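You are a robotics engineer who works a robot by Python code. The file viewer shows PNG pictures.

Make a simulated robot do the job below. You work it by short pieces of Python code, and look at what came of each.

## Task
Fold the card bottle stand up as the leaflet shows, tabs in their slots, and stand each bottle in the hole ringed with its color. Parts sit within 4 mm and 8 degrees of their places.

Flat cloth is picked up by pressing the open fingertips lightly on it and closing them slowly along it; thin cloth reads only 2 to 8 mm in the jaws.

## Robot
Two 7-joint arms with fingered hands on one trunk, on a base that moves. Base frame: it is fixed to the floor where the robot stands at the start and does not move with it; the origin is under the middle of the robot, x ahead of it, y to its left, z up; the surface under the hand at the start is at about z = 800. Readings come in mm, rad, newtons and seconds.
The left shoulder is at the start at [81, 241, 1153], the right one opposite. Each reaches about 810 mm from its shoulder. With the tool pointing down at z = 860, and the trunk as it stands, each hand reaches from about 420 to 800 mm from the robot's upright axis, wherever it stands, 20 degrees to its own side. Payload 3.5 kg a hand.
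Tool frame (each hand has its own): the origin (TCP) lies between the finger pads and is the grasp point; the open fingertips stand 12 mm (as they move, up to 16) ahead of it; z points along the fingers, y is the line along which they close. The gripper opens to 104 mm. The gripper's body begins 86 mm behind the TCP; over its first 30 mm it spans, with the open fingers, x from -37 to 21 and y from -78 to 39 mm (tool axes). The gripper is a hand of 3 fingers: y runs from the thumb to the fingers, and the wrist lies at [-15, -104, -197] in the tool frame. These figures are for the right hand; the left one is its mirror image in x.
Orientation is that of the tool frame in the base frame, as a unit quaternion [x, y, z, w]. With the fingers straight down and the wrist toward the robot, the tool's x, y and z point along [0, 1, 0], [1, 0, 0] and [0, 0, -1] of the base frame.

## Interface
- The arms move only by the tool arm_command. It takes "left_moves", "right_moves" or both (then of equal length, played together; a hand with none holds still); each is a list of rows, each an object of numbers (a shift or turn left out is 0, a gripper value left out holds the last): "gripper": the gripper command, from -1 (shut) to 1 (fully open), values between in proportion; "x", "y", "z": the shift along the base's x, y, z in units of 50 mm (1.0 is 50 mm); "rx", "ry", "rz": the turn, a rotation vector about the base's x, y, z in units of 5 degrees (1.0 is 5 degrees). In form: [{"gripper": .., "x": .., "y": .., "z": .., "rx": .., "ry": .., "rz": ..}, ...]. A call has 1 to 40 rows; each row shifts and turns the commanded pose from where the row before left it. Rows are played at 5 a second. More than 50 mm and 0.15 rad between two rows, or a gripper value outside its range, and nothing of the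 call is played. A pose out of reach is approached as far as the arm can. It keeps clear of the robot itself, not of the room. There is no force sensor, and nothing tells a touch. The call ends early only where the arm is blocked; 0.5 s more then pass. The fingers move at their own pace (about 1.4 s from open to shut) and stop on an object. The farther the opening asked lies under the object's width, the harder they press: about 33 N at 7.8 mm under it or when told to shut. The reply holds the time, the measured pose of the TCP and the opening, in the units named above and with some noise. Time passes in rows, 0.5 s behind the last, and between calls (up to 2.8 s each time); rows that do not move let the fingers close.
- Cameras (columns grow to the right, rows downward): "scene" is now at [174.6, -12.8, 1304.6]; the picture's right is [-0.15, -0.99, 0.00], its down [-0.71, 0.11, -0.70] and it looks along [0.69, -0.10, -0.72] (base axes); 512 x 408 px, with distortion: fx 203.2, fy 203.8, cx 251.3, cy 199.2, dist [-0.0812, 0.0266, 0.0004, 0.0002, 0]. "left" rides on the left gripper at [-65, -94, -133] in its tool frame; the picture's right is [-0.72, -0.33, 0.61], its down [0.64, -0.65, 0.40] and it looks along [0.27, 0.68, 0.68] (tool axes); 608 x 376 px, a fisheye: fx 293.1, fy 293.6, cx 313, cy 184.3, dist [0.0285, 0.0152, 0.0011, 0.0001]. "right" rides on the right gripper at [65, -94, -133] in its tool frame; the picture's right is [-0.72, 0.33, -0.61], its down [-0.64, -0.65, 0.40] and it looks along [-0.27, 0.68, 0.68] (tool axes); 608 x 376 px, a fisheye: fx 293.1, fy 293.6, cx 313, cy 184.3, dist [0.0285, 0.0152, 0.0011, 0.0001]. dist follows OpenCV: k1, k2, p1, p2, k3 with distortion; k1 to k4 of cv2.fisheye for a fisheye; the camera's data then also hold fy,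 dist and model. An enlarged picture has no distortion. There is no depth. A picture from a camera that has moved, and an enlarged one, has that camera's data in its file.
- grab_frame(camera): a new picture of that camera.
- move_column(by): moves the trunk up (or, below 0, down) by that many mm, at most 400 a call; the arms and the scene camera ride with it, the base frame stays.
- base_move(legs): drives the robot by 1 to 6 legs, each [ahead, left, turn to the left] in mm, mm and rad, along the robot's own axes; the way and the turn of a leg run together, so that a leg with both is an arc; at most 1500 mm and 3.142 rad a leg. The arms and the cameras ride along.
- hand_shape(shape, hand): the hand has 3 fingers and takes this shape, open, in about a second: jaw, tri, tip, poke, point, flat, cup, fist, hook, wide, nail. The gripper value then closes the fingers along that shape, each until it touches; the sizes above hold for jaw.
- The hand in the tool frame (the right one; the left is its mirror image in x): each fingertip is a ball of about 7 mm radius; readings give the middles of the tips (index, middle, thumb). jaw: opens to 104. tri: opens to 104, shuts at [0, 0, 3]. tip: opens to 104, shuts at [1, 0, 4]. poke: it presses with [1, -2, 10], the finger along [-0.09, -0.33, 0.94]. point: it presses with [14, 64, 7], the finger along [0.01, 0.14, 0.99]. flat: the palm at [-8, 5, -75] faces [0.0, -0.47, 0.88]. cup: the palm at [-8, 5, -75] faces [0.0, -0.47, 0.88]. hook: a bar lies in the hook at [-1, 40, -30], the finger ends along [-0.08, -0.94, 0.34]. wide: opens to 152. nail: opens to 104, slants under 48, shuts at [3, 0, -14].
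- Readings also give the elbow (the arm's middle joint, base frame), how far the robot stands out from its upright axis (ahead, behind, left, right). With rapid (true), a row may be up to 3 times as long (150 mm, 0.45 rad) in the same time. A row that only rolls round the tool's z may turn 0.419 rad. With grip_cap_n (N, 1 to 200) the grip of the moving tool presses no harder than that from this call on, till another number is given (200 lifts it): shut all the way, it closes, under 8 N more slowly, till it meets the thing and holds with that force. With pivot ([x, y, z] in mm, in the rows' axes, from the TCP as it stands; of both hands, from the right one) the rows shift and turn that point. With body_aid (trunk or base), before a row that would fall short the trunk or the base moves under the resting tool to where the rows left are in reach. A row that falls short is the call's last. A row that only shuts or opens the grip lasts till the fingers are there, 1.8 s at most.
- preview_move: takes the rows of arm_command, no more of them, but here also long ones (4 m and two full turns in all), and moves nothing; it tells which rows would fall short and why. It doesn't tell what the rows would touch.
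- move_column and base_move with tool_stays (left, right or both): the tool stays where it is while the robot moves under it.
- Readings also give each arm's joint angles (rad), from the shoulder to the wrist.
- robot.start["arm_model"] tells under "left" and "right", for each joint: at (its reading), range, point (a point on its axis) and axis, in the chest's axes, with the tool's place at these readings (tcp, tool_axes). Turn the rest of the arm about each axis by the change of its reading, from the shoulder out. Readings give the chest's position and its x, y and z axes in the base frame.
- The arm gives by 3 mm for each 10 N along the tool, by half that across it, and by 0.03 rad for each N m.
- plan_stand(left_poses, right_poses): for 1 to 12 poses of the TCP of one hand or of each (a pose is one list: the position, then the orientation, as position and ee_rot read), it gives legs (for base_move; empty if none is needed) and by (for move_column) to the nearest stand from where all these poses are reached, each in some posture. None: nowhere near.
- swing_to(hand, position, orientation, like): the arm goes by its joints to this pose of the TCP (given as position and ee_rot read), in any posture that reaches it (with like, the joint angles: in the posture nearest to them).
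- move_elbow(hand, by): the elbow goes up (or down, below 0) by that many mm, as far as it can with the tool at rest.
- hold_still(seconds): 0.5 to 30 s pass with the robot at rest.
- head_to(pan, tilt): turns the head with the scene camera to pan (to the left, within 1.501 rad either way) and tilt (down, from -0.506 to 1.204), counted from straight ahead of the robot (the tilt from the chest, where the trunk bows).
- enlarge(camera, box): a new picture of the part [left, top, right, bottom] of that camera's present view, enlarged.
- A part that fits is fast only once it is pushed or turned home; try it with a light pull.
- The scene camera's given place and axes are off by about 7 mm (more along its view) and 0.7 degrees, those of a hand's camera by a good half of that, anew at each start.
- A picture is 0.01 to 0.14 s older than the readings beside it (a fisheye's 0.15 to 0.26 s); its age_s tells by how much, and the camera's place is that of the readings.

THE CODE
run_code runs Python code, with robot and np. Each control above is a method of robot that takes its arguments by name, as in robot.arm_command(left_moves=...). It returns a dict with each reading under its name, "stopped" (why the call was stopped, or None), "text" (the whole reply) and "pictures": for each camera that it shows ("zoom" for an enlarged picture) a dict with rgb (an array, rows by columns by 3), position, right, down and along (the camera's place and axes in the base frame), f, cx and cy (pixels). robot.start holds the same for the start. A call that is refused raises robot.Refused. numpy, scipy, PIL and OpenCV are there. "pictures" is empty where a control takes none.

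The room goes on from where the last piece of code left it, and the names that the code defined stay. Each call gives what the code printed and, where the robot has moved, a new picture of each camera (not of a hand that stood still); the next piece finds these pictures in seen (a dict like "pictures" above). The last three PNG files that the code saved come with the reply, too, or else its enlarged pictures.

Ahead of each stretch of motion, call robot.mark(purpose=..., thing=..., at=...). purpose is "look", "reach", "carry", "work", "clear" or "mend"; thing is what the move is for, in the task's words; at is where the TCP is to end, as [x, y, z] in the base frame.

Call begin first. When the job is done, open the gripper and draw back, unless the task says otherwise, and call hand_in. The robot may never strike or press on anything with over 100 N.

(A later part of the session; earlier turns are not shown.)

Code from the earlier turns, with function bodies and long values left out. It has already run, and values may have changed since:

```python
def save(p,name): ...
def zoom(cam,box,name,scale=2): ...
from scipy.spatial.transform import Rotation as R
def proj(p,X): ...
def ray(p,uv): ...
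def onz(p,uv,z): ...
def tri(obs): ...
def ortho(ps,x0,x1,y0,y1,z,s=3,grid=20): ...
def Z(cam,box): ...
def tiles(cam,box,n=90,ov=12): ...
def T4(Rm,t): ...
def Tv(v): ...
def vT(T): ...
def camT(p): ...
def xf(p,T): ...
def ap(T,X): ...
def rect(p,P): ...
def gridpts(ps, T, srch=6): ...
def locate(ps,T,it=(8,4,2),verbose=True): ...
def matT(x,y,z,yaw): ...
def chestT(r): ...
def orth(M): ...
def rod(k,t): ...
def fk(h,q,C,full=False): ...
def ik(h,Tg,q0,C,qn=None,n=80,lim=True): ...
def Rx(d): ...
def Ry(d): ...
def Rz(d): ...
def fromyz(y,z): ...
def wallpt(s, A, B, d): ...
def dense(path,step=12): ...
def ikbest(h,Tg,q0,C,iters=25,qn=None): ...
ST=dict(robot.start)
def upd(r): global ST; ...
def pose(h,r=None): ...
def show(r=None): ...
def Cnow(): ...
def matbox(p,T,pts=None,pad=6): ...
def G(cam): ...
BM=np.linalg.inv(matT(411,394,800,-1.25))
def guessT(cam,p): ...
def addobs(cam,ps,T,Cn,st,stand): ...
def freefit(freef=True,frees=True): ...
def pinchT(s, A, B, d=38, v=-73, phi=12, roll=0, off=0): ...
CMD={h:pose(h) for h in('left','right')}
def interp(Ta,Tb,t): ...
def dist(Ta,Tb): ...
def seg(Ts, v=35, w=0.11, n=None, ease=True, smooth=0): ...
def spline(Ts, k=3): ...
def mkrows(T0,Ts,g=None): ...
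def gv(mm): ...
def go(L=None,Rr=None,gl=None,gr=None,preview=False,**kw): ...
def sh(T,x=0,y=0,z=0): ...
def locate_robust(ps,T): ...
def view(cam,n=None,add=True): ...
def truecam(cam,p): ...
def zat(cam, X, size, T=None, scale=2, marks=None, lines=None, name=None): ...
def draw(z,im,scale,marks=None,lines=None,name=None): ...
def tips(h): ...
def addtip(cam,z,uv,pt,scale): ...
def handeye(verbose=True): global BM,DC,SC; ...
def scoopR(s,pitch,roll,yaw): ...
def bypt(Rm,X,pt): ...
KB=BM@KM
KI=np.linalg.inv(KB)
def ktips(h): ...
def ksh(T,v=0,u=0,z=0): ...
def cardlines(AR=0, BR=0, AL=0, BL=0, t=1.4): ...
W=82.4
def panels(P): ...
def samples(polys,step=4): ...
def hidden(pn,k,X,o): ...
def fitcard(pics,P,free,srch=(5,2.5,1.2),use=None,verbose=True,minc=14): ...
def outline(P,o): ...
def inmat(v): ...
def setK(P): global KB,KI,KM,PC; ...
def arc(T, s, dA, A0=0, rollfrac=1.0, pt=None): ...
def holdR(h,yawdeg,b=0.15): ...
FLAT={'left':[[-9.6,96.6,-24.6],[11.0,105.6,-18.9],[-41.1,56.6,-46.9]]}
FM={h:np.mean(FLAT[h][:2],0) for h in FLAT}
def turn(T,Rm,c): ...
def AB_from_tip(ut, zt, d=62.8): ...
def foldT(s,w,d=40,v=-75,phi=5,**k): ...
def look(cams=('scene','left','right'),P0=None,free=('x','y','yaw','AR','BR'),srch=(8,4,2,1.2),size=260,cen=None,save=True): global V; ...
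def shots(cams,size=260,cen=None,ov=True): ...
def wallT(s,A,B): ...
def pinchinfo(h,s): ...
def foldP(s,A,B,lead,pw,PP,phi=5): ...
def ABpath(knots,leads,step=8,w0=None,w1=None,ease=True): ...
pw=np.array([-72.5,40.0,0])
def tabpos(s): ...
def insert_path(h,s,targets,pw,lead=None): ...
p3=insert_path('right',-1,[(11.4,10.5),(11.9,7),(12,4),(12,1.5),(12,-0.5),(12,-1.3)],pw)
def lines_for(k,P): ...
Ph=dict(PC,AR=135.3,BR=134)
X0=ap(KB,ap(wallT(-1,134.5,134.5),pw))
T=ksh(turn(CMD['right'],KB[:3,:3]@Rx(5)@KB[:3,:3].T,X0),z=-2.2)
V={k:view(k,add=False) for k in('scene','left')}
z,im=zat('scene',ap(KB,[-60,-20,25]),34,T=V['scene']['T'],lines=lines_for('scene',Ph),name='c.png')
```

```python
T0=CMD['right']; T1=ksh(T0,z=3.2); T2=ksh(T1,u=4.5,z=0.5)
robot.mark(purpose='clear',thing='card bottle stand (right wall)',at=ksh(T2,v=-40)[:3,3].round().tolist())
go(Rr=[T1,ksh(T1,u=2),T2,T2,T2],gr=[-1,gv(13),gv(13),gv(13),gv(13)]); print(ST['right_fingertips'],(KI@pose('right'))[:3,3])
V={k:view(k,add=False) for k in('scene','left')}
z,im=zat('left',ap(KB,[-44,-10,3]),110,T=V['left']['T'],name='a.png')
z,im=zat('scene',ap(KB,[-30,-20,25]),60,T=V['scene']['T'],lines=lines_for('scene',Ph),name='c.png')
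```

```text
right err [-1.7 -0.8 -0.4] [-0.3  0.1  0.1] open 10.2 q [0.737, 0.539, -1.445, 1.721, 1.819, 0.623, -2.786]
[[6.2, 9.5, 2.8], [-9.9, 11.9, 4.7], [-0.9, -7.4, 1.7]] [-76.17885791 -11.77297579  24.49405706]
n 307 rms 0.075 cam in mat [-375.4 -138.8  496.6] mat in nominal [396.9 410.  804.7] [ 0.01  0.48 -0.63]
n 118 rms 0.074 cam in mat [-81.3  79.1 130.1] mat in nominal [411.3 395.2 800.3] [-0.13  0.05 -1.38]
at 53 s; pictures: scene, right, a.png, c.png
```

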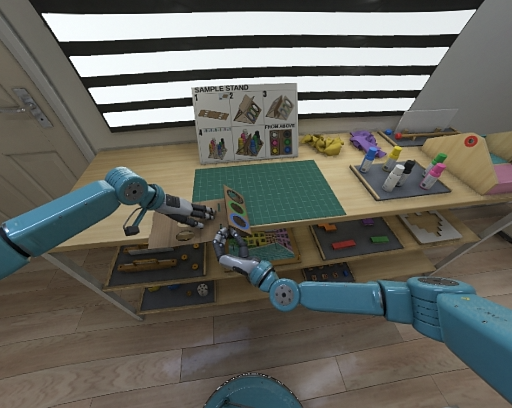

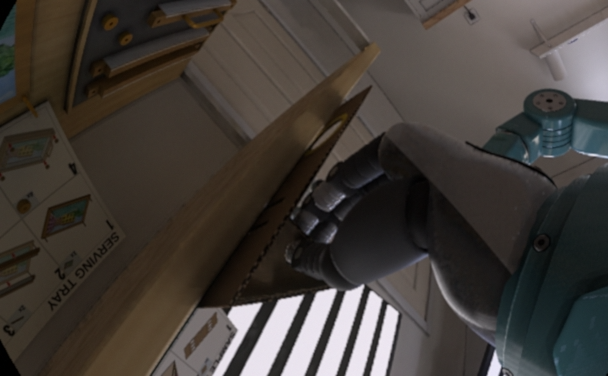

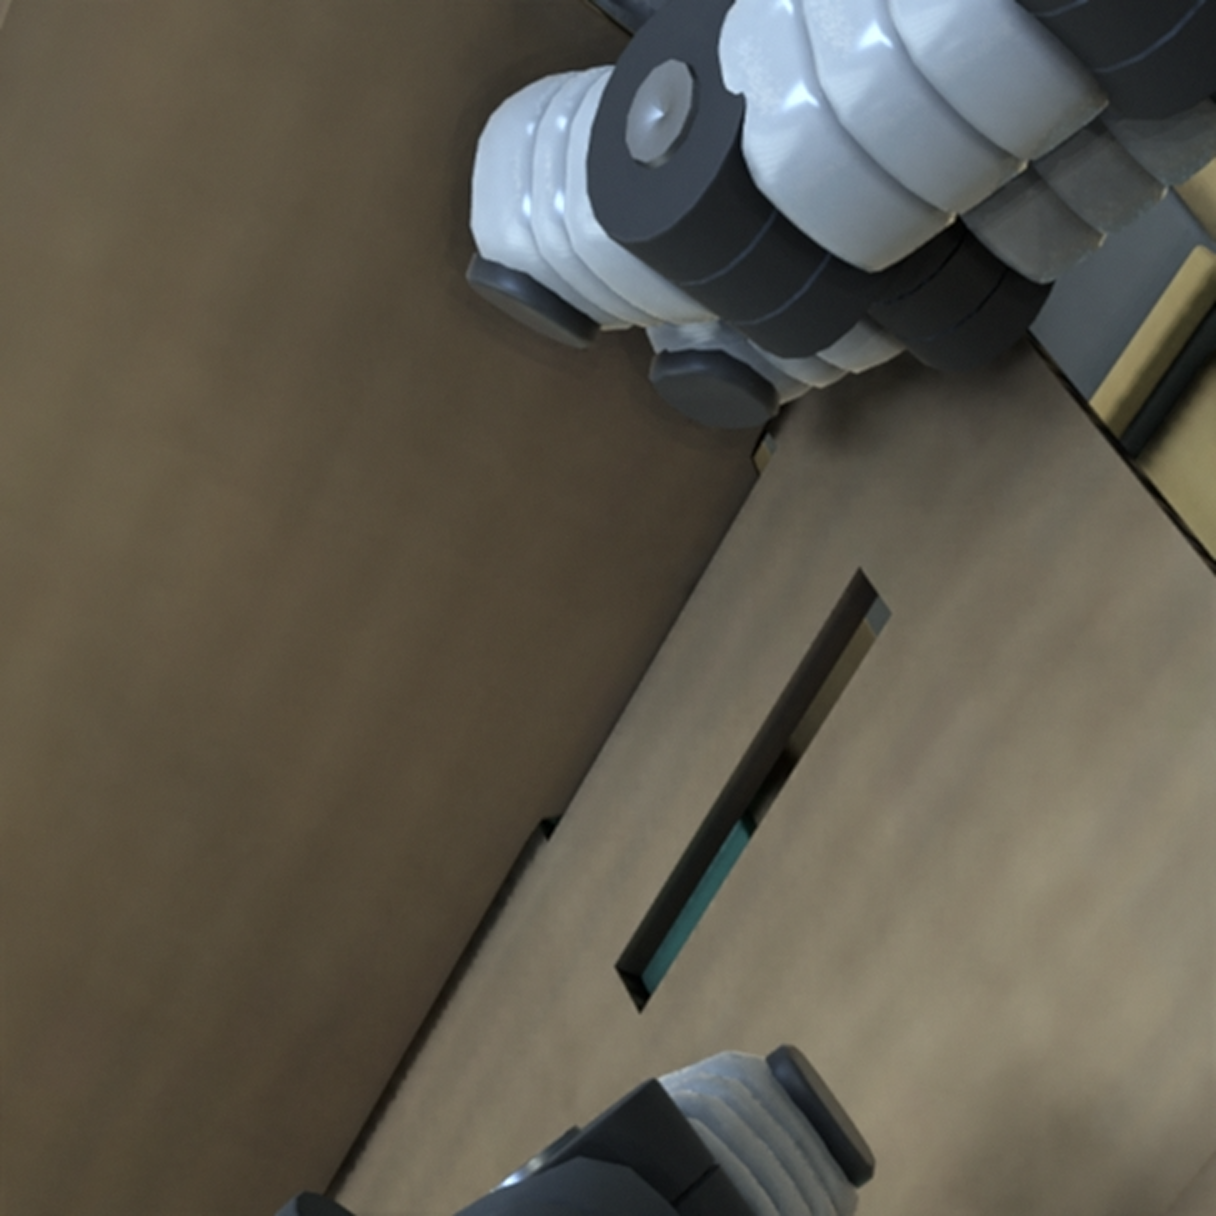

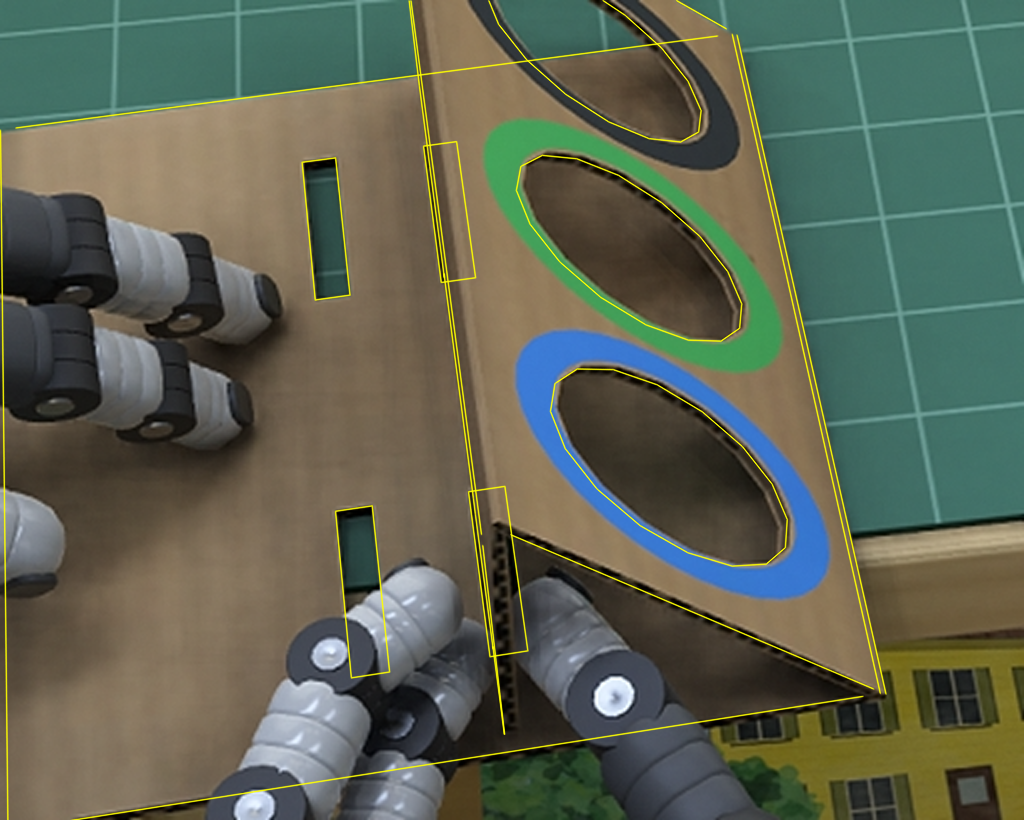

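```python
T0=CMD['right']; T1=ksh(T0,v=-4,u=-2); T2=ksh(T1,v=-22); T3=ksh(T2,v=-28,u=-15,z=25)
go(Rr=[T1]+seg(spline([T1,T2,T3]),v=20))
look(cams=('scene','left'),P0=dict(PC,AR=134.2,BR=134),cen=[-20,-12,15],size=150,srch=(3,2,1.2),save=False); print('tab',tabpos(-1))
shots(('scene','left'),150,[-30,-20,15],ov=False)
```

```text
right err [-0.8 -0.4 -0.9] [-0.3  0.1  0.1] open 14.0 q [0.661, 0.667, -1.459, 1.974, 1.892, 0.698, -2.955]
n 307 rms 0.075 cam in mat [-375.5 -138.8  496.6] mat in nominal [396.9 410.1 804.8] [ 0.01  0.48 -0.63]
n 117 rms 0.071 cam in mat [-81.2  78.8 130.2] mat in nominal [411.4 394.8 800.5] [-0.18  0.02 -1.41]
{'x': 41.15, 'y': -106.34, 'yaw': 2.82, 'AR': 134.32, 'BR': 134.72, 'AL': -0.06, 'BL': 0.0} med 0.17 {'base': 190, 'slope1': 239, 'wall1': 120, 'slope-1': 79, 'wall-1': 40}
tab [-11.58   1.35]
at 55 s; pictures: scene, right, left, v_scene.png, v_left.png
```

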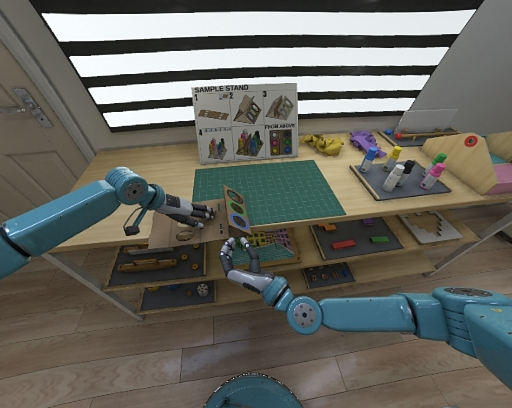

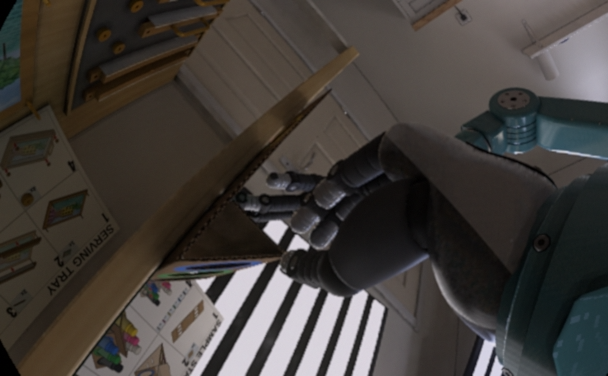

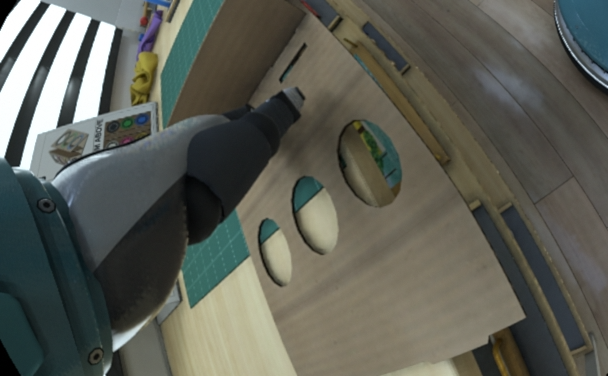

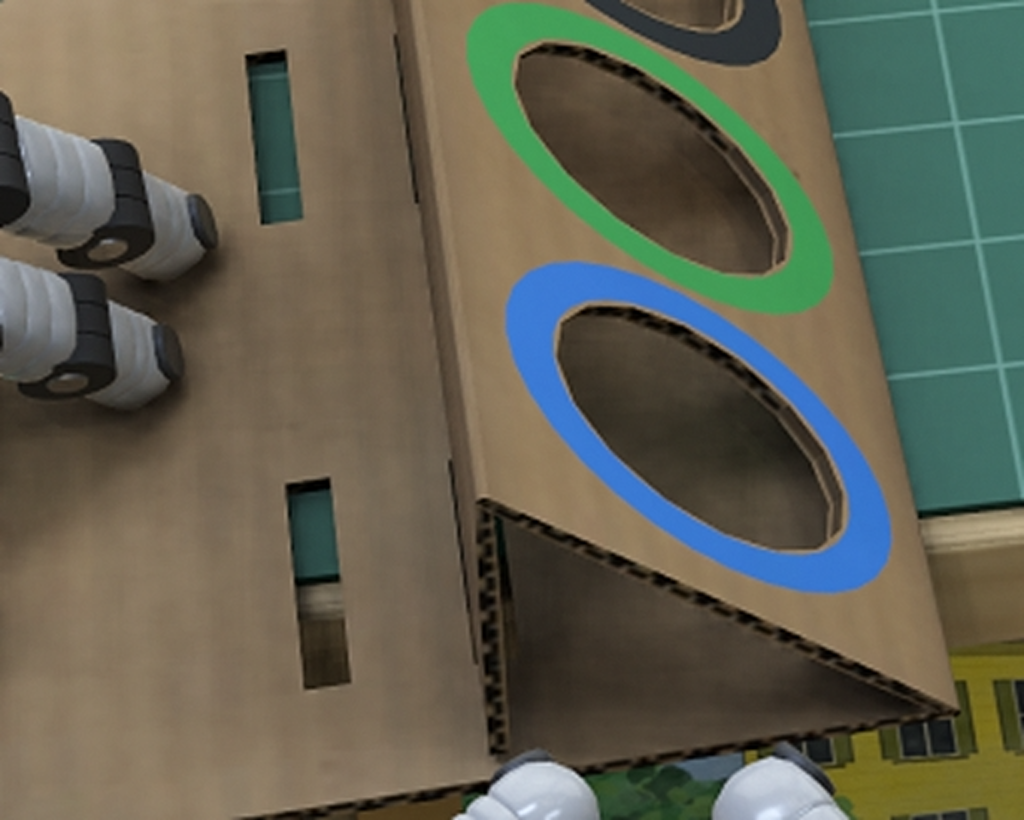

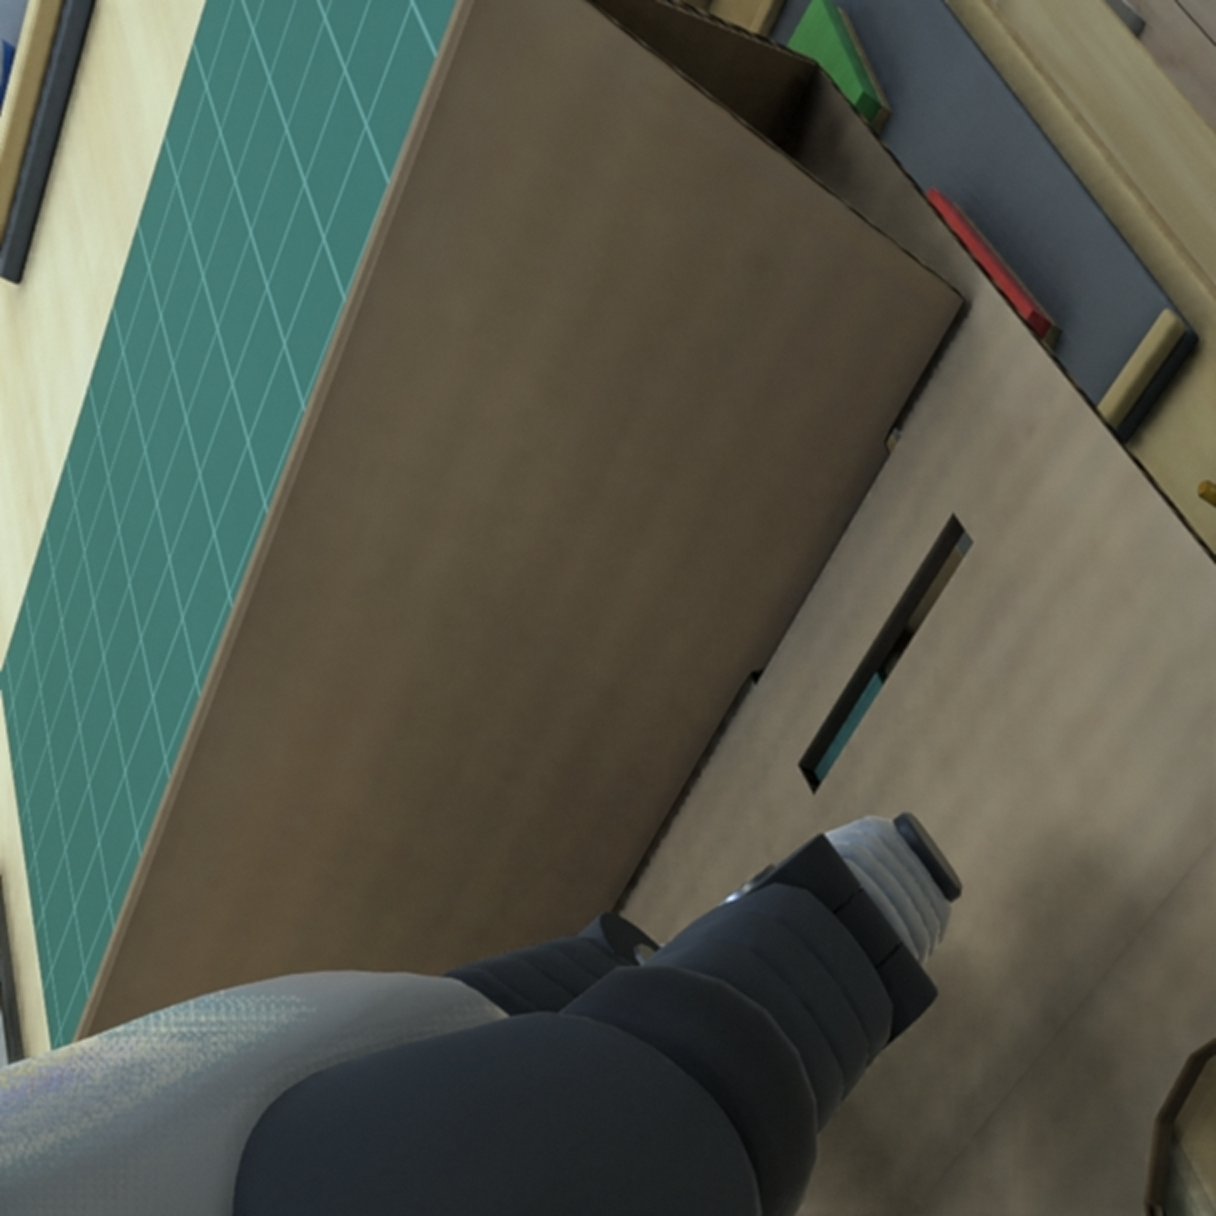

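```python
def cloud(h,shape='jaw',o=104):
    k=o/104
    if shape=='jaw':
        P=[[6,7+51*k,4,9],[-11,7+52*k,4,9],[0,-8-51*k,3,9],[8,22+34*k,-12,8],[-12,24+38*k,-12,8],[12,38+17*k,-35,9],[-14,42+24*k,-35,9],[12,42,-85,12],[-14,44,-85,12],[0,-24-26*k,-18,10],[3,-45-5*k,-55,15]]
    else: P=[t+[8] for t in FLAT['right']]+[[12,42,-85,12],[-14,44,-85,12],[12,75,-52,9],[-13,80,-50,9],[40,25,-62,11],[25,-20,-80,16]]
    P+=[[-3,-45,-95,26],[-5,0,-105,26],[-8,-50,-130,40],[-15,-104,-197,50],[65,-94,-133,24],[45,-110,-165,25]]
    P=np.array(P,float)
    if h=='left': P[:,0]*=-1
    return P
def boxd(X,lo,hi): return np.linalg.norm(np.maximum(0,np.maximum(np.array(lo)-X,X-np.array(hi))),axis=-1)
def clear(h,T,shape='jaw',o=104,extra=None):
    P=cloud(h,shape,o); X=ap(T,P[:,:3]); rad=P[:,3]
    if extra is not None: X=np.vstack([X,extra[:,:3]]); rad=np.r_[rad,extra[:,3]]
    Xm=ap(np.linalg.inv(BM),X); dt=(boxd(Xm,[-5,-2000,-900],[800,2000,0])-rad).min(); dc=1e9
    for nm,Tp,pl,(d0,d1) in panels(PC): dc=min(dc,(boxd(ap(np.linalg.inv(Tp),Xm),[-W,d0,-1.4],[W,d1,1.4])-rad).min())
    return round(dt),round(dc)
def swingsim(h,q0,q1,shape='jaw',o=104):
    C=Cnow()
    for t in np.linspace(0,1,11):
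        T,Pj,A=fk(h,np.array(q0)+(q1-np.array(q0))*t,C,True); ex_=np.array([np.r_[Pj[3]+(Pj[5]-Pj[3])*a,45] for a in(0,.3,.6)])
        print(round(t,1),ap(KI,T[:3,3]).round(0),'table,card',clear(h,T,shape,o,ex_))
RH=holdR('right',0,b=-0.12); d=RH@(np.array(FLAT['right'][1])-FLAT['right'][0]); yw=-np.degrees(np.arctan2(d[1],d[0])); RH=Rz(yw)@RH; print(yw)
RIDGE=np.array([0,-12.8,65.6])
HR=KB@bypt(RH,RIDGE+[38,3.5,6.3],FM['right']); print(ap(KI@HR,FLAT['right']+[[0,0,0],[65,-94,-133],[-15,-104,-197]]).round(0))
HRh=sh(HR,z=40)
qr,e=ikbest('right',HRh,np.array([1.3,0.55,-1.33,1.4,1.0,-0.9,-0.5]),Cnow(),10); print(qr.round(2),e)
swingsim('right',ST['right_joint angles'],qr,o=14)
def pinchT(s,A,B,d=38,v=-73,phi=12,roll=0,off=0,tilt=0):
    Rm=Rx(s*(A+B+roll))@Ry(tilt)@fromyz([0,0,-1],[1,0,0])@Ry(s*phi)
    n=Rx(s*(A+B))@np.array([0,0,1.])
    return T4(Rm,wallpt(s,A,B,d)+[v,0,0]+off*n)
PREL=ksh(KB@pinchT(1,0,0,d=40,phi=1,roll=20,v=-77-50,tilt=8),z=22)
LU=ksh(CMD['left'],v=-50,u=40,z=85); print('LU',ap(KI,LU[:3,3]).round())
ql0,e=ikbest('left',LU,np.array(ST['left_joint angles']),Cnow(),3)
ql,e=ikbest('left',PREL,np.array([0.026,0.241,-0.454,2.164,2.6,1.208,0.281]),Cnow(),10); print(ql0.round(2),ql.round(2),e)
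swingsim('left',ql0,ql)
```

```text
67.00051174853576
[[  26.   -9.   72.]
 [  50.   -9.   72.]
 [ -23.  -34.   82.]
 [   3. -101.   39.]
 [-123. -163.  143.]
 [ -72. -206.  221.]]
[ 1.33  0.63 -1.24  1.51  1.35 -0.84 -0.48] 1.1368683772161603e-15
0.0 [-129.  -30.   49.] table,card (79, 34)
0.1 [-113.  -11.   55.] table,card (73, 17)
0.2 [-100.    4.   58.] table,card (64, 2)
0.3 [-87.  14.  58.] table,card (55, 3)
0.4 [-75.  16.  55.] table,card (46, -8)
0.5 [-63.  12.  52.] table,card (38, -9)
0.6 [-50.  -0.  49.] table,card (34, -9)
0.7 [-36. -19.  50.] table,card (34, -9)
0.8 [-22. -43.  54.] table,card (39, -8)
0.9 [ -9. -71.  64.] table,card (49, 18)
1.0 [   3. -101.   79.] table,card (65, 50)
LU [-52. 179.  90.]
[ 1.46  0.8  -1.36  1.78  1.34 -1.11 -0.55] [-0.02  0.08 -0.45  2.21  2.56  1.37  0.24] 3.789561257387201e-16
0.0 [-52. 179.  90.] table,card (64, 60)
0.1 [-88.  71.  94.] table,card (90, 33)
0.2 [-124.  -12.  129.] table,card (126, 71)
0.3 [-146.  -64.  184.] table,card (177, 108)
0.4 [-145.  -79.  241.] table,card (208, 163)
0.5 [-122.  -60.  282.] table,card (210, 168)
0.6 [-88. -16. 292.] table,card (215, 167)
0.7 [-58.  44. 263.] table,card (194, 162)
0.8 [-47. 106. 199.] table,card (127, 116)
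0.9 [-69. 161. 113.] table,card (52, 33)
1.0 [-127.  202.   23.] table,card (87, 48)
at 55 s; pictures: none, as the robot has not moved
```

```python
def swingstat(h,q0,q1,shape='jaw',o=104):
    C=Cnow(); X=[];cl=[]
    for t in np.linspace(0,1,21):
        T,Pj,A=fk(h,np.array(q0)+(q1-np.array(q0))*t,C,True); X.append(ap(KI,T[:3,3])); cl.append(clear(h,T,shape,o))
    X=np.array(X); return 'len',round(np.linalg.norm(np.diff(X,axis=0),axis=1).sum()),'clear',np.min(cl,0),'box',X.min(0).round(),X.max(0).round()
for roll,pos in((60,(-135,200,70)),(90,(-135,195,90)),(120,(-135,195,100)),(150,(-135,195,110))):
    T=KB@T4(pinchT(1,0,0,phi=1,roll=roll,tilt=8)[:3,:3],pos)
    q,e=ikbest('left',T,np.array([0.3,0.3,-0.9,1.9,1.6,1.4,-0.5]),Cnow(),10); print(roll,q.round(2),swingstat('left',ql0,q))
for dz,du,ro in((60,-40,0),(70,-60,40),(60,-70,70),(90,-70,70)):
    T=ksh(turn(CMD['right'],KB[:3,:3]@Rx(ro)@KB[:3,:3].T,CMD['right'][:3,3]),u=du,z=dz)
    q,e=ikbest('right',T,np.array(ST['right_joint angles'])+[0,0,0,0,-.3*ro/40,.3*ro/40,0.9*ro/40],Cnow(),4); print(dz,du,ro,q.round(2),swingstat('right',q,qr,o=14))
```

```text
60 [ 0.04  0.03 -0.65  2.07  1.93  1.52 -0.04] ('len', 769, 'clear', array([64, 30]), 'box', array([-135.,  -90.,   70.]), array([-52., 200., 265.]))
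90 [ 0.05  0.03 -0.69  1.89  1.55  1.49 -0.21] ('len', 679, 'clear', array([64, 22]), 'box', array([-135.,  -84.,   82.]), array([-52., 195., 227.]))
120 [ 0.05  0.11 -0.68  1.74  1.23  1.44 -0.36] ('len', 576, 'clear', array([57,  4]), 'box', array([-135.,  -58.,   79.]), array([-51., 195., 183.]))
150 [ 0.08  0.3  -0.73  1.69  1.03  1.4  -0.57] ('len', 466, 'clear', array([45, 12]), 'box', array([-135.,  -16.,   75.]), array([-42., 195., 146.]))
60 -40 0 [ 0.99  0.85 -1.71  2.21  2.07  0.85 -2.94] ('len', 239, 'clear', array([59,  1]), 'box', array([-128., -101.,   74.]), array([  3.,   4., 117.]))
70 -60 40 [ 0.59  0.77 -1.37  2.01  1.41  0.95 -2.01] ('len', 237, 'clear', array([41, -9]), 'box', array([-128., -101.,   58.]), array([  3., -15., 120.]))
60 -70 70 [ 0.51  0.62 -1.34  1.82  1.27  1.26 -1.52] ('len', 266, 'clear', array([41, -9]), 'box', array([-128., -101.,   59.]), array([  4.,  -3., 110.]))
90 -70 70 [ 0.53  0.65 -1.31  1.93  1.32  1.22 -1.6 ] ('len', 281, 'clear', array([49, -7]), 'box', array([-128., -101.,   66.]), array([  3.,   4., 140.]))
at 55 s; pictures: none, as the robot has not moved
```

```python
def wristpath(h,q0,q1,Xs,N=60,prof=None):
    # TCP along polyline Xs (base), wrist joints interpolated; returns poses and joints
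    C=Cnow(); q0=np.array(q0,float); Ts=[];Q=[]
    P=[T4(np.eye(3),x) for x in Xs]; P=[P[0]]+seg(spline(P),n=N,ease=False); q=q0.copy()
    for i,Tp in enumerate(P):
        t=i/N; t=prof(t) if prof else t; qn=q0+(q1-q0)*t; q[4:]=qn[4:]
        for it in range(30):
            T,Pj,A=fk(h,q,C,True); J=np.cross(A[:4],T[:3,3]-Pj[:4]).T; Ji=np.linalg.pinv(J); e=Tp[:3,3]-T[:3,3]
            q[:4]+=Ji@e+0.5*(np.eye(4)-Ji@J)@(qn[:4]-q[:4])
        Ts.append(fk(h,q,C));Q.append(q.copy())
    return Ts,np.array(Q)
def fixends(Ts,Ta,Tb):
    Ea=Ta@np.linalg.inv(Ts[0]); out=[]
    ra=R.from_matrix(Ta[:3,:3]@Ts[0][:3,:3].T).as_rotvec(); rb=R.from_matrix(Tb[:3,:3]@Ts[-1][:3,:3].T).as_rotvec(); da=Ta[:3,3]-Ts[0][:3,3]; db=Tb[:3,3]-Ts[-1][:3,3]
    for i,T in enumerate(Ts):
        t=i/(len(Ts)-1); out.append(T4(R.from_rotvec(ra*(1-t)+rb*t).as_matrix()@T[:3,:3],T[:3,3]+da*(1-t)+db*t))
    return out
kp=lambda *a: ap(KB,a)
sm=lambda t: np.clip((t-0.08)/0.92,0,1)
TL,QL=wristpath('left',ST['left_joint angles'],ql,[CMD['left'][:3,3],CMD['left'][:3,3]+[-5,5,55],kp(-100,185,110),kp(-140,200,70),PREL[:3,3]],prof=sm)
TL=fixends(TL,CMD['left'],PREL)
TR,QR=wristpath('right',ST['right_joint angles'],qr,[CMD['right'][:3,3],kp(-125,-75,95),kp(-60,-115,105),HRh[:3,3]])
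TR=fixends(TR,CMD['right'],HRh)
print(QL[::10].round(2));print(QR[::10].round(2))
print([clear('left',T,'flat') for T in TL[::4]]);print([clear('right',T,'jaw',14) for T in TR[::4]])
pl=seg(TL,v=40,w=0.135); pr=seg(TR,v=40,w=0.135); print(len(pl),len(pr))
n=max(len(pl),len(pr)); pl=seg(TL,v=40,w=0.135,n=n); pr=seg(TR,v=40,w=0.135,n=n)
extra=[KB@pinchT(1,A,B,d=40,v=-77,phi=1,tilt=8,roll=l) for A,B,l in[(5,2,12),(40,12,18),(75,32,22),(90,75,18),(97,113,12),(115,131,8),(134,135,6)]]
r=go(L=pl+extra,Rr=pr+[pr[-1]]*len(extra),preview=True)
```

```text
[[ 1.3   0.56 -1.33  1.4   1.24 -0.98 -0.71]
 [ 1.22  0.75 -1.22  1.59  1.37 -0.76 -0.62]
 [ 0.9   0.96 -1.02  1.78  1.61 -0.33 -0.45]
 [ 0.5   1.05 -0.81  1.96  1.85  0.09 -0.28]
 [-0.12  0.54 -0.4   2.15  2.09  0.52 -0.1 ]
 [-0.18  0.29 -0.46  2.26  2.32  0.95  0.07]
 [-0.02  0.08 -0.45  2.21  2.56  1.37  0.24]]
[[ 0.66  0.66 -1.46  1.97  1.89  0.7  -2.96]
 [ 0.74  0.86 -1.4   2.07  1.8   0.44 -2.54]
 [ 0.86  0.99 -1.35  2.1   1.71  0.18 -2.13]
 [ 1.    1.03 -1.3   2.04  1.62 -0.07 -1.72]
 [ 1.13  0.97 -1.27  1.93  1.53 -0.33 -1.3 ]
 [ 1.24  0.82 -1.25  1.76  1.44 -0.58 -0.89]
 [ 1.33  0.63 -1.24  1.51  1.35 -0.84 -0.48]]
[(-5, -7), (14, 11), (51, 44), (88, 68), (113, 99), (117, 104), (122, 104), (130, 106), (141, 112), (119, 118), (73, 86), (55, 61), (71, 53), (93, 65), (107, 81), (117, 96)]
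[(79, 32), (85, 33), (90, 36), (94, 41), (97, 47), (97, 52), (96, 56), (94, 60), (91, 64), (89, 68), (86, 70), (83, 69), (79, 66), (74, 61), (70, 55), (65, 50)]
35 16
Traceback (most recent call last):
  File "code50", line 30, in <module>
    r=go(L=pl+extra,Rr=pr+[pr[-1]]*len(extra),preview=True)
  File "code16", line 41, in go
    if preview: r=robot.preview_move(**a); print(r['text']); return r
                  ~~~~~~~~~~~~~~~~~~^^^^^
Refused: the rows must be a list of 1 to 40 entries
at 55 s; pictures: none, as the robot has not moved
```

```python
print(np.degrees(dist(CMD['left'],PREL)[1]),np.degrees(sum(dist(a,b)[1] for a,b in zip(TL[:-1],TL[1:]))))
n=34; pl=seg(TL,v=40,w=0.135,n=n); pr=seg(TR,v=40,w=0.135,n=20); pr=pr+[pr[-1]]*(n-20)
print(max(dist(a,b)[1] for a,b in zip(pl[:-1],pl[1:])))
ex6=extra[:3]+extra[4:]
r=go(L=pl+ex6,Rr=pr+[pr[-1]]*len(ex6),preview=True); print([k for k in r])
```

```text
118.59808900393573 248.06835348231962
0.13451768213846166
every row is in reach
left fingertips at the last pose, as now bent (base frame): [[338.0, 206.0, 804.0], [341.0, 194.0, 826.0], [321.0, 251.0, 778.0]]
right fingertips at the last pose, as now bent (base frame): [[457.0, 202.0, 874.0], [472.0, 195.0, 878.0], [452.0, 174.0, 873.0]]
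['stopped', 'text', 'every row is in reach', 'left fingertips at the last pose, as now bent (base frame)', 'right fingertips at the last pose, as now bent (base frame)', 'pictures']
at 55 s; pictures: scene
```

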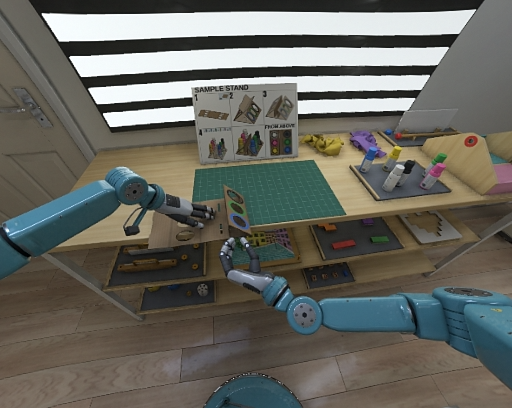

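```python
Pl=[T4(np.eye(3),x) for x in [CMD['left'][:3,3],CMD['left'][:3,3]+[-5,5,55],kp(-100,185,110),kp(-140,200,70),PREL[:3,3]]]
Pl=[Pl[0]]+seg(spline(Pl),n=40,ease=False)
TL2=[T4(interp(CMD['left'],PREL,sm(i/40))[:3,:3],p[:3,3]) for i,p in enumerate(Pl)]
q=np.array(ST['left_joint angles']);C=Cnow()
G0L=ksh(KB@pinchT(1,0,0,d=40,phi=1,roll=18,v=-79,tilt=8),z=4)
for i,T in enumerate(TL2+[G0L]+[KB@pinchT(1,A,B,d=40,v=-77,phi=1,tilt=8,roll=l) for A,B,l in[(5,2,12),(15,5,14),(28,9,16),(40,12,18),(58,20,20),(75,32,22),(85,52,20),(90,75,18),(93,95,15),(97,113,12),(105,126,10),(115,131,8),(125,134,7),(134,135,6)]]):
    q,e=ikbest('left',T,q,C,3)
    if i%8==0 or i>40: print(i,q.round(2),round(e,3),clear('left',T,'flat') if i<=40 else '')
pl2=seg(TL2,v=40,w=0.125); print(len(pl2))
r=go(L=pl2+[G0L]+extra,preview=True)
```

```text
0 [ 1.32  0.55 -1.36  1.4   1.25 -0.98 -0.7 ] 0.0 (-5, -7)
8 [ 1.5   0.57 -1.5   1.54  1.26 -1.11 -0.74] 0.0 (25, 22)
16 [ 1.66  0.6  -1.67  1.82  1.15 -1.27 -0.82] 0.0 (36, 20)
24 [ 1.76  0.62 -1.84  2.11  1.   -1.44 -0.89] 0.0 (90, 48)
32 [ 1.7   0.58 -2.04  2.3   0.68 -1.62 -1.  ] 0.0 (131, 89)
40 [ 1.23  0.67 -1.89  2.21  0.11 -1.75 -1.57] 0.0 (117, 96)
41 [ 1.18  0.67 -1.77  2.03  0.12 -1.57 -1.66] 0.0 
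42 [ 1.13  0.67 -1.68  2.04  0.1  -1.6  -1.73] 0.0 
43 [ 1.25  0.55 -1.8   2.01  0.17 -1.84 -1.82] 0.0 
44 [ 1.59  0.26 -2.19  1.92  0.54 -1.98 -1.66] 0.0 
45 [ 1.77 -0.05 -2.45  1.8   0.9  -1.97 -1.62] 0.0 
46 [ 1.77 -0.36 -2.57  1.59  1.11 -2.01 -1.89] 0.142 
47 [ 1.59 -0.4  -2.57  1.36  0.89 -2.01 -2.42] 0.384 
48 [ 1.43 -0.4  -2.57  1.26  0.3  -2.01 -3.  ] 0.462 
49 [ 1.41 -0.4  -2.57  1.18  0.19 -2.01 -3.  ] 0.839 
50 [ 1.44 -0.4  -2.57  1.21  0.14 -2.01 -3.  ] 1.166 
51 [ 1.53 -0.4  -2.57  1.33  0.16 -2.01 -3.  ] 1.455 
52 [ 1.72 -0.4  -2.57  1.54  0.19 -2.01 -3.  ] 1.687 
53 [ 1.97 -0.4  -2.57  1.81  0.11 -2.01 -3.  ] 1.739 
54 [ 2.74 -0.4  -2.57  2.46 -0.86 -2.01 -3.  ] 1.427 
55 [ 2.9  -0.4  -2.57  2.47 -1.03 -1.82 -3.  ] 1.534 
20
left hand would fall short: row 24, 25, 26, 27, 28 (row 24: joint 3, 6 at its end (1 is at the shoulder); short by 67.0 mm and 0.785 rad; another posture of the arm reaches the last pose; with body_aid the robot looks for a place from which the rows are in reach)
left fingertips at the last pose, as now bent (base frame): [[338.0, 207.0, 804.0], [342.0, 194.0, 826.0], [321.0, 251.0, 778.0]]
at 55 s; pictures: scene
```

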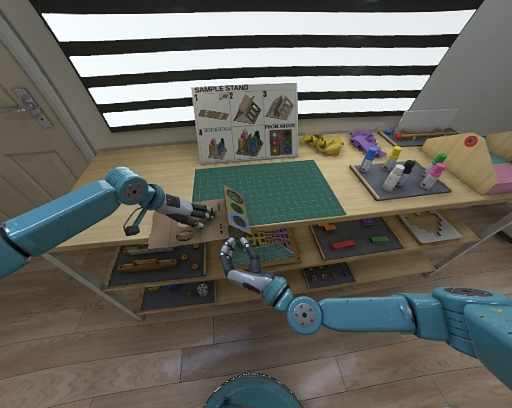

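```python
robot.mark(purpose='reach',thing='card bottle stand (left wall; right hand to the ridge)',at=PREL[:3,3].round().tolist())
go(L=pl,Rr=pr,gl=None)
show()
```

```text
left err [-0.3 -1.3 -0.3] [0.2 0.1 0.1] open 0.0 q [0.166, 0.356, -0.686, 2.204, 2.683, 1.552, 0.543]
right err [-0.1 -0.7 -1. ] [ 0.1  0.1 -0.1] open 14.4 q [1.415, 0.646, -1.379, 1.511, 1.417, -0.761, -0.457]
t 62.3 stopped None
left [317.1, 484.9, 823.1] [-0.451, 0.605, -0.358, 0.55] open 0.0 q [0.166, 0.356, -0.686, 2.204, 2.683, 1.552, 0.543]
right [456.7, 186.9, 877.9] [0.191, 0.974, 0.037, 0.118] open 14.4 q [1.415, 0.646, -1.379, 1.511, 1.417, -0.761, -0.457]
at 62 s; pictures: scene, right, left
```

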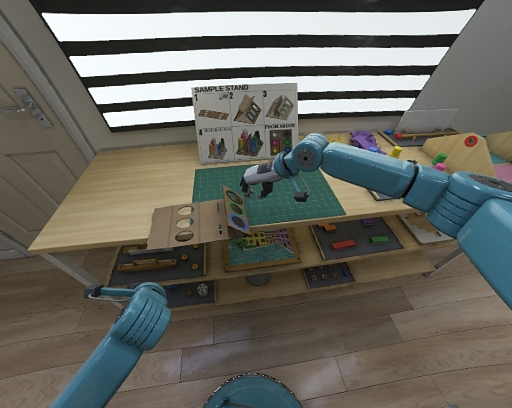

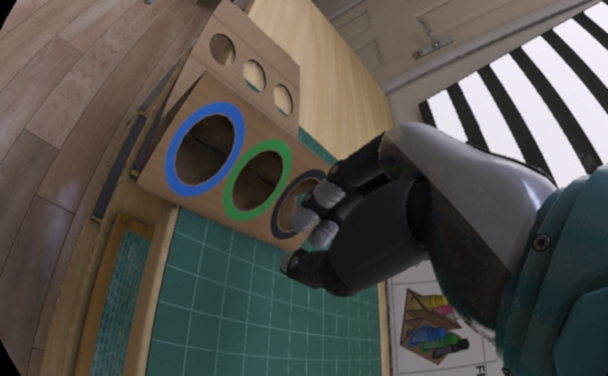

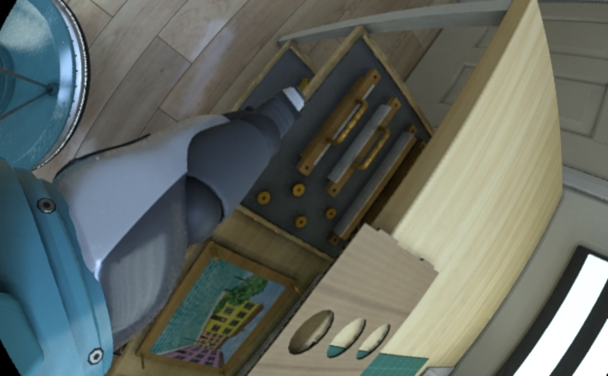

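```python
upd(robot.hand_shape(shape='flat',hand='right')); upd(robot.hand_shape(shape='jaw',hand='left'))
print(ST['right_fingertips'],ST['left_fingertips'],ST['left_opening'],ST['right_opening'])
look(cams=('scene','right'),free=('x','y','yaw','AR','BR','AL','BL'),cen=[0,0,40],size=220,srch=(4,2,1.2))
print(ktips('right').round(1),ktips('left').round(1))
```

```text
[[11.1, 96.2, -25.0], [-9.5, 105.7, -18.8], [41.8, 55.7, -46.8]] [[-6.7, 60.7, 2.0], [11.1, 63.3, 3.5], [-10.3, -50.3, 3.6]] 97.3 96.0
n 184 rms 0.078 cam in mat [-375.  -138.7  496.7] mat in nominal [396.9 410.1 804.8] [ 0.    0.47 -0.63]
n 89 rms 0.034 cam in mat [ -77.3 -277.9  184.9] mat in nominal [413.  397.1 796.5] [-0.31 -0.01 -1.09]
{'x': 39.6, 'y': -104.02, 'yaw': 2.87, 'AR': 134.4, 'BR': 129.35, 'AL': 0.12, 'BL': 0.75} med 0.14 {'base': 139, 'slope1': 303, 'wall1': 139, 'slope-1': 184, 'wall-1': 11}
[[ 26.4 -12.2 110.9]
 [ 49.9 -11.8 110.4]
 [-22.  -37.1 120.7]] [[-132.1  225.4  -31. ]
 [-131.4  209.6  -39.8]
 [-114.7  190.5   73. ]]
at 81 s; pictures: scene, right, left, v_scene.png, v_right.png
```

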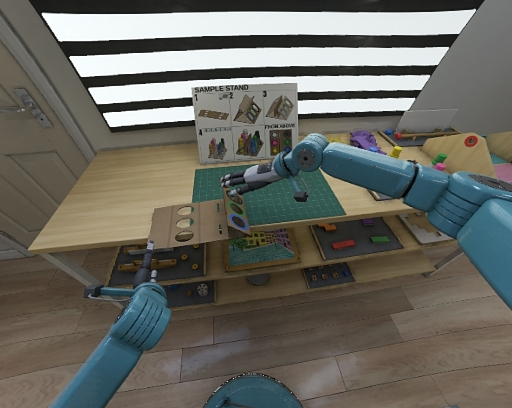

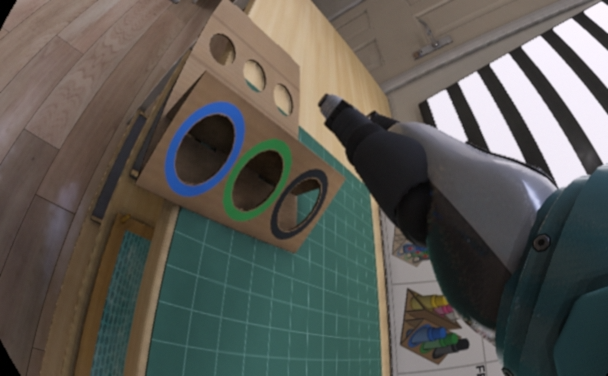

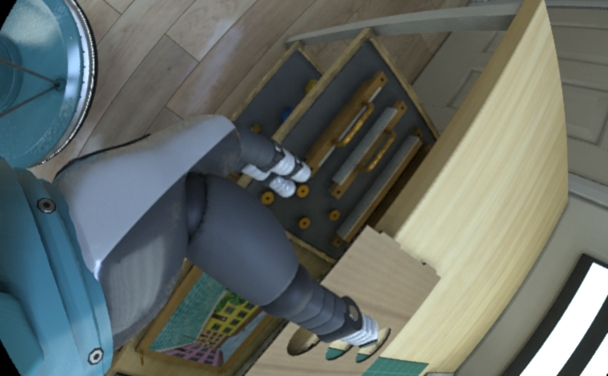

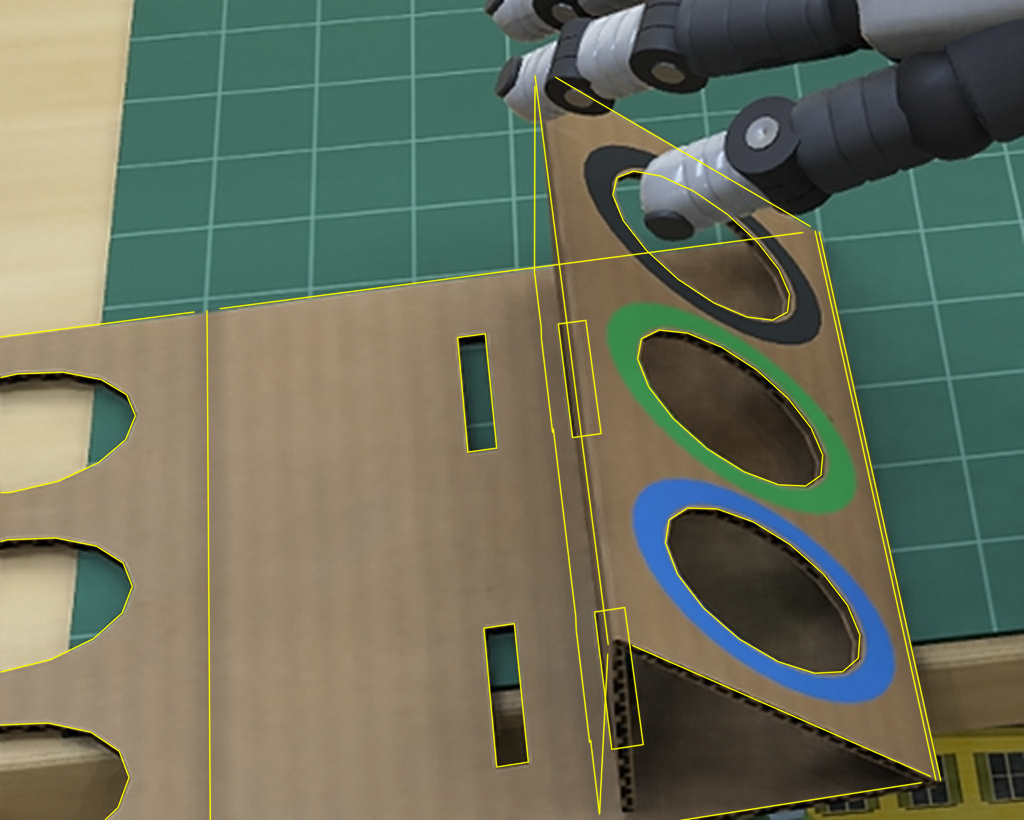

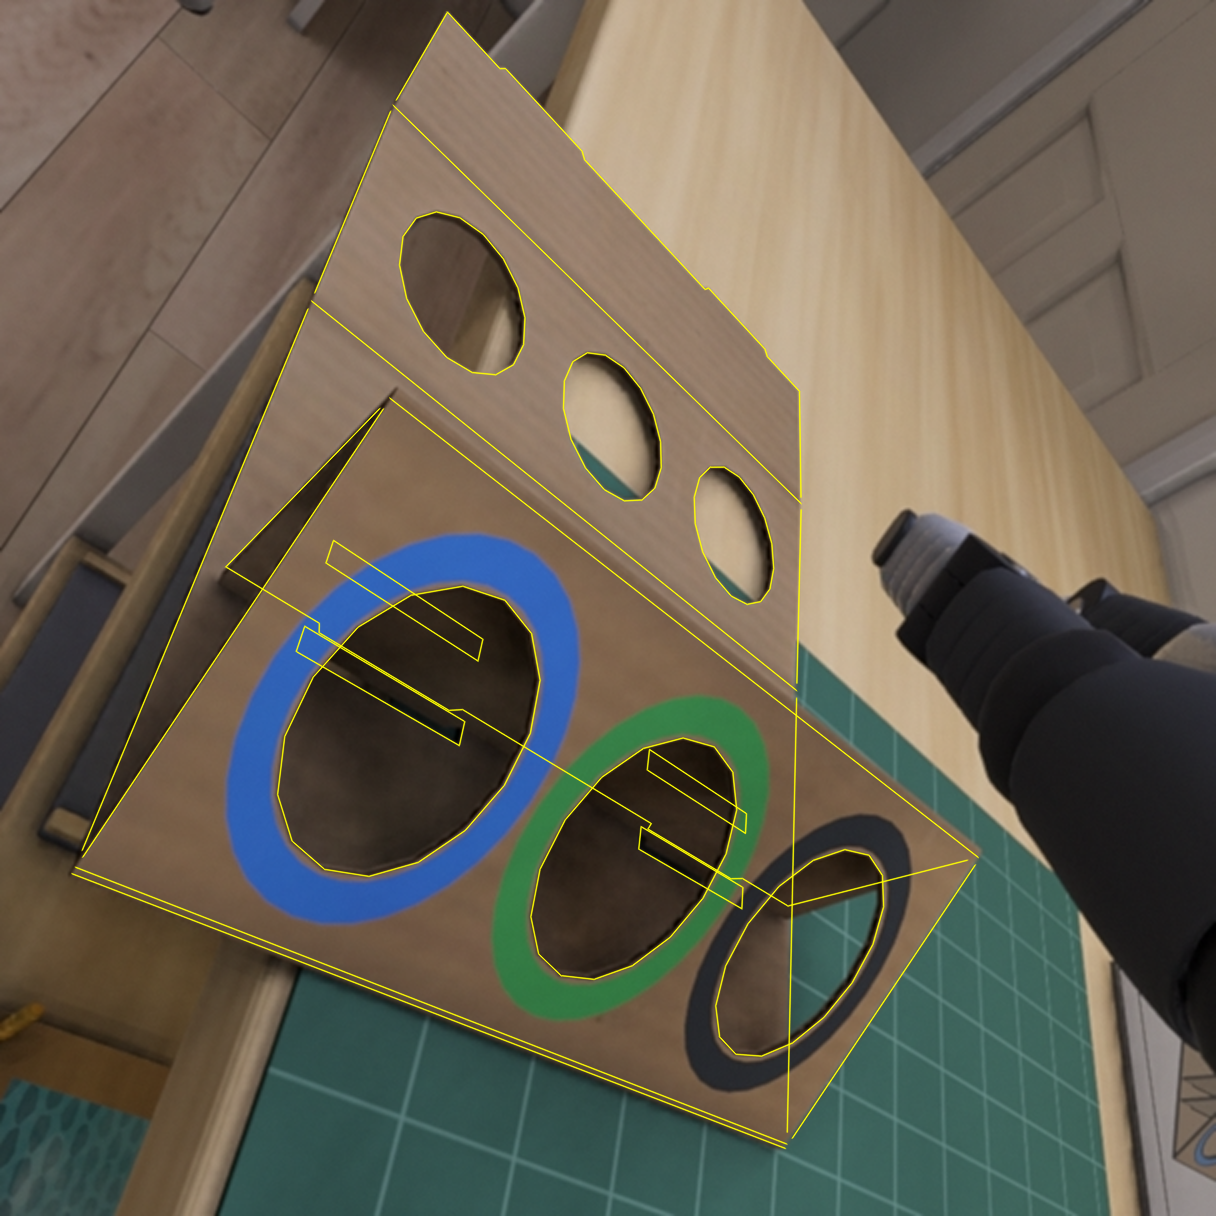

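```python
setK(dict(PC,BR=134.7))
FLAT['right']=[list(t) for t in ST['right_fingertips']]; FM['right']=np.mean(FLAT['right'][:2],0)
HR=KB@bypt((KI@CMD['right'])[:3,:3],RIDGE+[38,2.5,6.5],FM['right']); HR=sh(HR,0,0.7,1.0)
pr=seg([CMD['right'],sh(HR,z=5)],n=4)+[sh(HR,z=0),sh(HR,z=-4),sh(HR,z=-7)]
G0L=ksh(KB@pinchT(1,0,0,d=40,phi=1,roll=18,v=-78,tilt=8),z=4)
F18L=KB@pinchT(1,5,13,d=40,phi=1,v=-76.5,tilt=8)
pl=seg([CMD['left'],G0L],n=7)
robot.mark(purpose='reach',thing='card bottle stand (left wall; right hand holds the ridge)',at=F18L[:3,3].round().tolist())
go(L=pl,Rr=pr,gl=gv(26)); print(ST['right_fingertips'],ktips('right').round(1),ktips('left').round(1))
go(L=seg([G0L,F18L],n=3),gl=[gv(26),gv(26),-1],grip_cap_n=24)
r=upd(robot.arm_command(left_moves=[{'gripper':-1}],grip_cap_n=24)); print(ST['left_opening'],ST['left_fingertips'],ktips('left').round(1))
look(cams=('scene','right'),P0=dict(PC,AL=6,BL=2),free=('x','y','yaw','AL','BL'),cen=[-20,90,30],size=300); H=pinchinfo('left',1)
```

```text
left err [ 1.2 -1.  -1.2] [ 0.2 -0.  -0.3] open 24.4 q [0.264, 0.333, -0.639, 2.028, 2.773, 1.436, 0.559]
right err [-1.1  0.3  0.6] [ 0.6 -0.3  0. ] open 0.0 q [1.346, 0.621, -1.415, 1.445, 1.415, -0.661, -0.522]
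[[11.9, 97.7, -27.6], [-10.9, 107.9, -20.8], [41.3, 56.7, -46.7]] [[ 24.2  -8.2  70.5]
 [ 50.1  -8.   70.1]
 [-22.6 -34.2  77.3]] [[-76.  211.2  -7.5]
 [-76.1 195.6 -16.2]
 [-75.2 197.6  16.6]]
left err [-0.1  0.5 -1.5] [ 0.3  0.1 -0.2] open 11.7 q [0.281, 0.323, -0.63, 2.068, 2.786, 1.487, 0.525]
5.7 [[-4.8, 11.3, 2.8], [11.1, 8.9, 3.0], [-2.1, -2.0, 1.1]] [[-75.2 207.6  10.4]
 [-75.  191.7   7.7]
 [-75.1 200.8  22.3]]
n 155 rms 0.074 cam in mat [-375.4 -138.6  497. ] mat in nominal [396.9 410.1 804.8] [ 0.01  0.48 -0.63]
n 69 rms 0.031 cam in mat [ -77.2 -276.9  139.7] mat in nominal [414.5 397.2 794.8] [-0.37  0.05 -1.12]
{'x': 39.68, 'y': -110.84, 'yaw': 2.38, 'AR': 134.4, 'BR': 134.7, 'AL': 5.23, 'BL': 1.69} med 0.22 {'slope1': 294, 'wall1': 121, 'base': 156, 'slope-1': 159, 'wall-1': 5}
TCP in wall [-78.   45.3   5.1] tips [[-76.7, 52.2, -5.3], [-76.4, 36.2, -6.1], [-76.6, 47.0, 7.3]] lead 11.3 phi 0.9 tiltv -8.1
at 86 s; pictures: scene, right, left, v_scene.png, v_right.png
```

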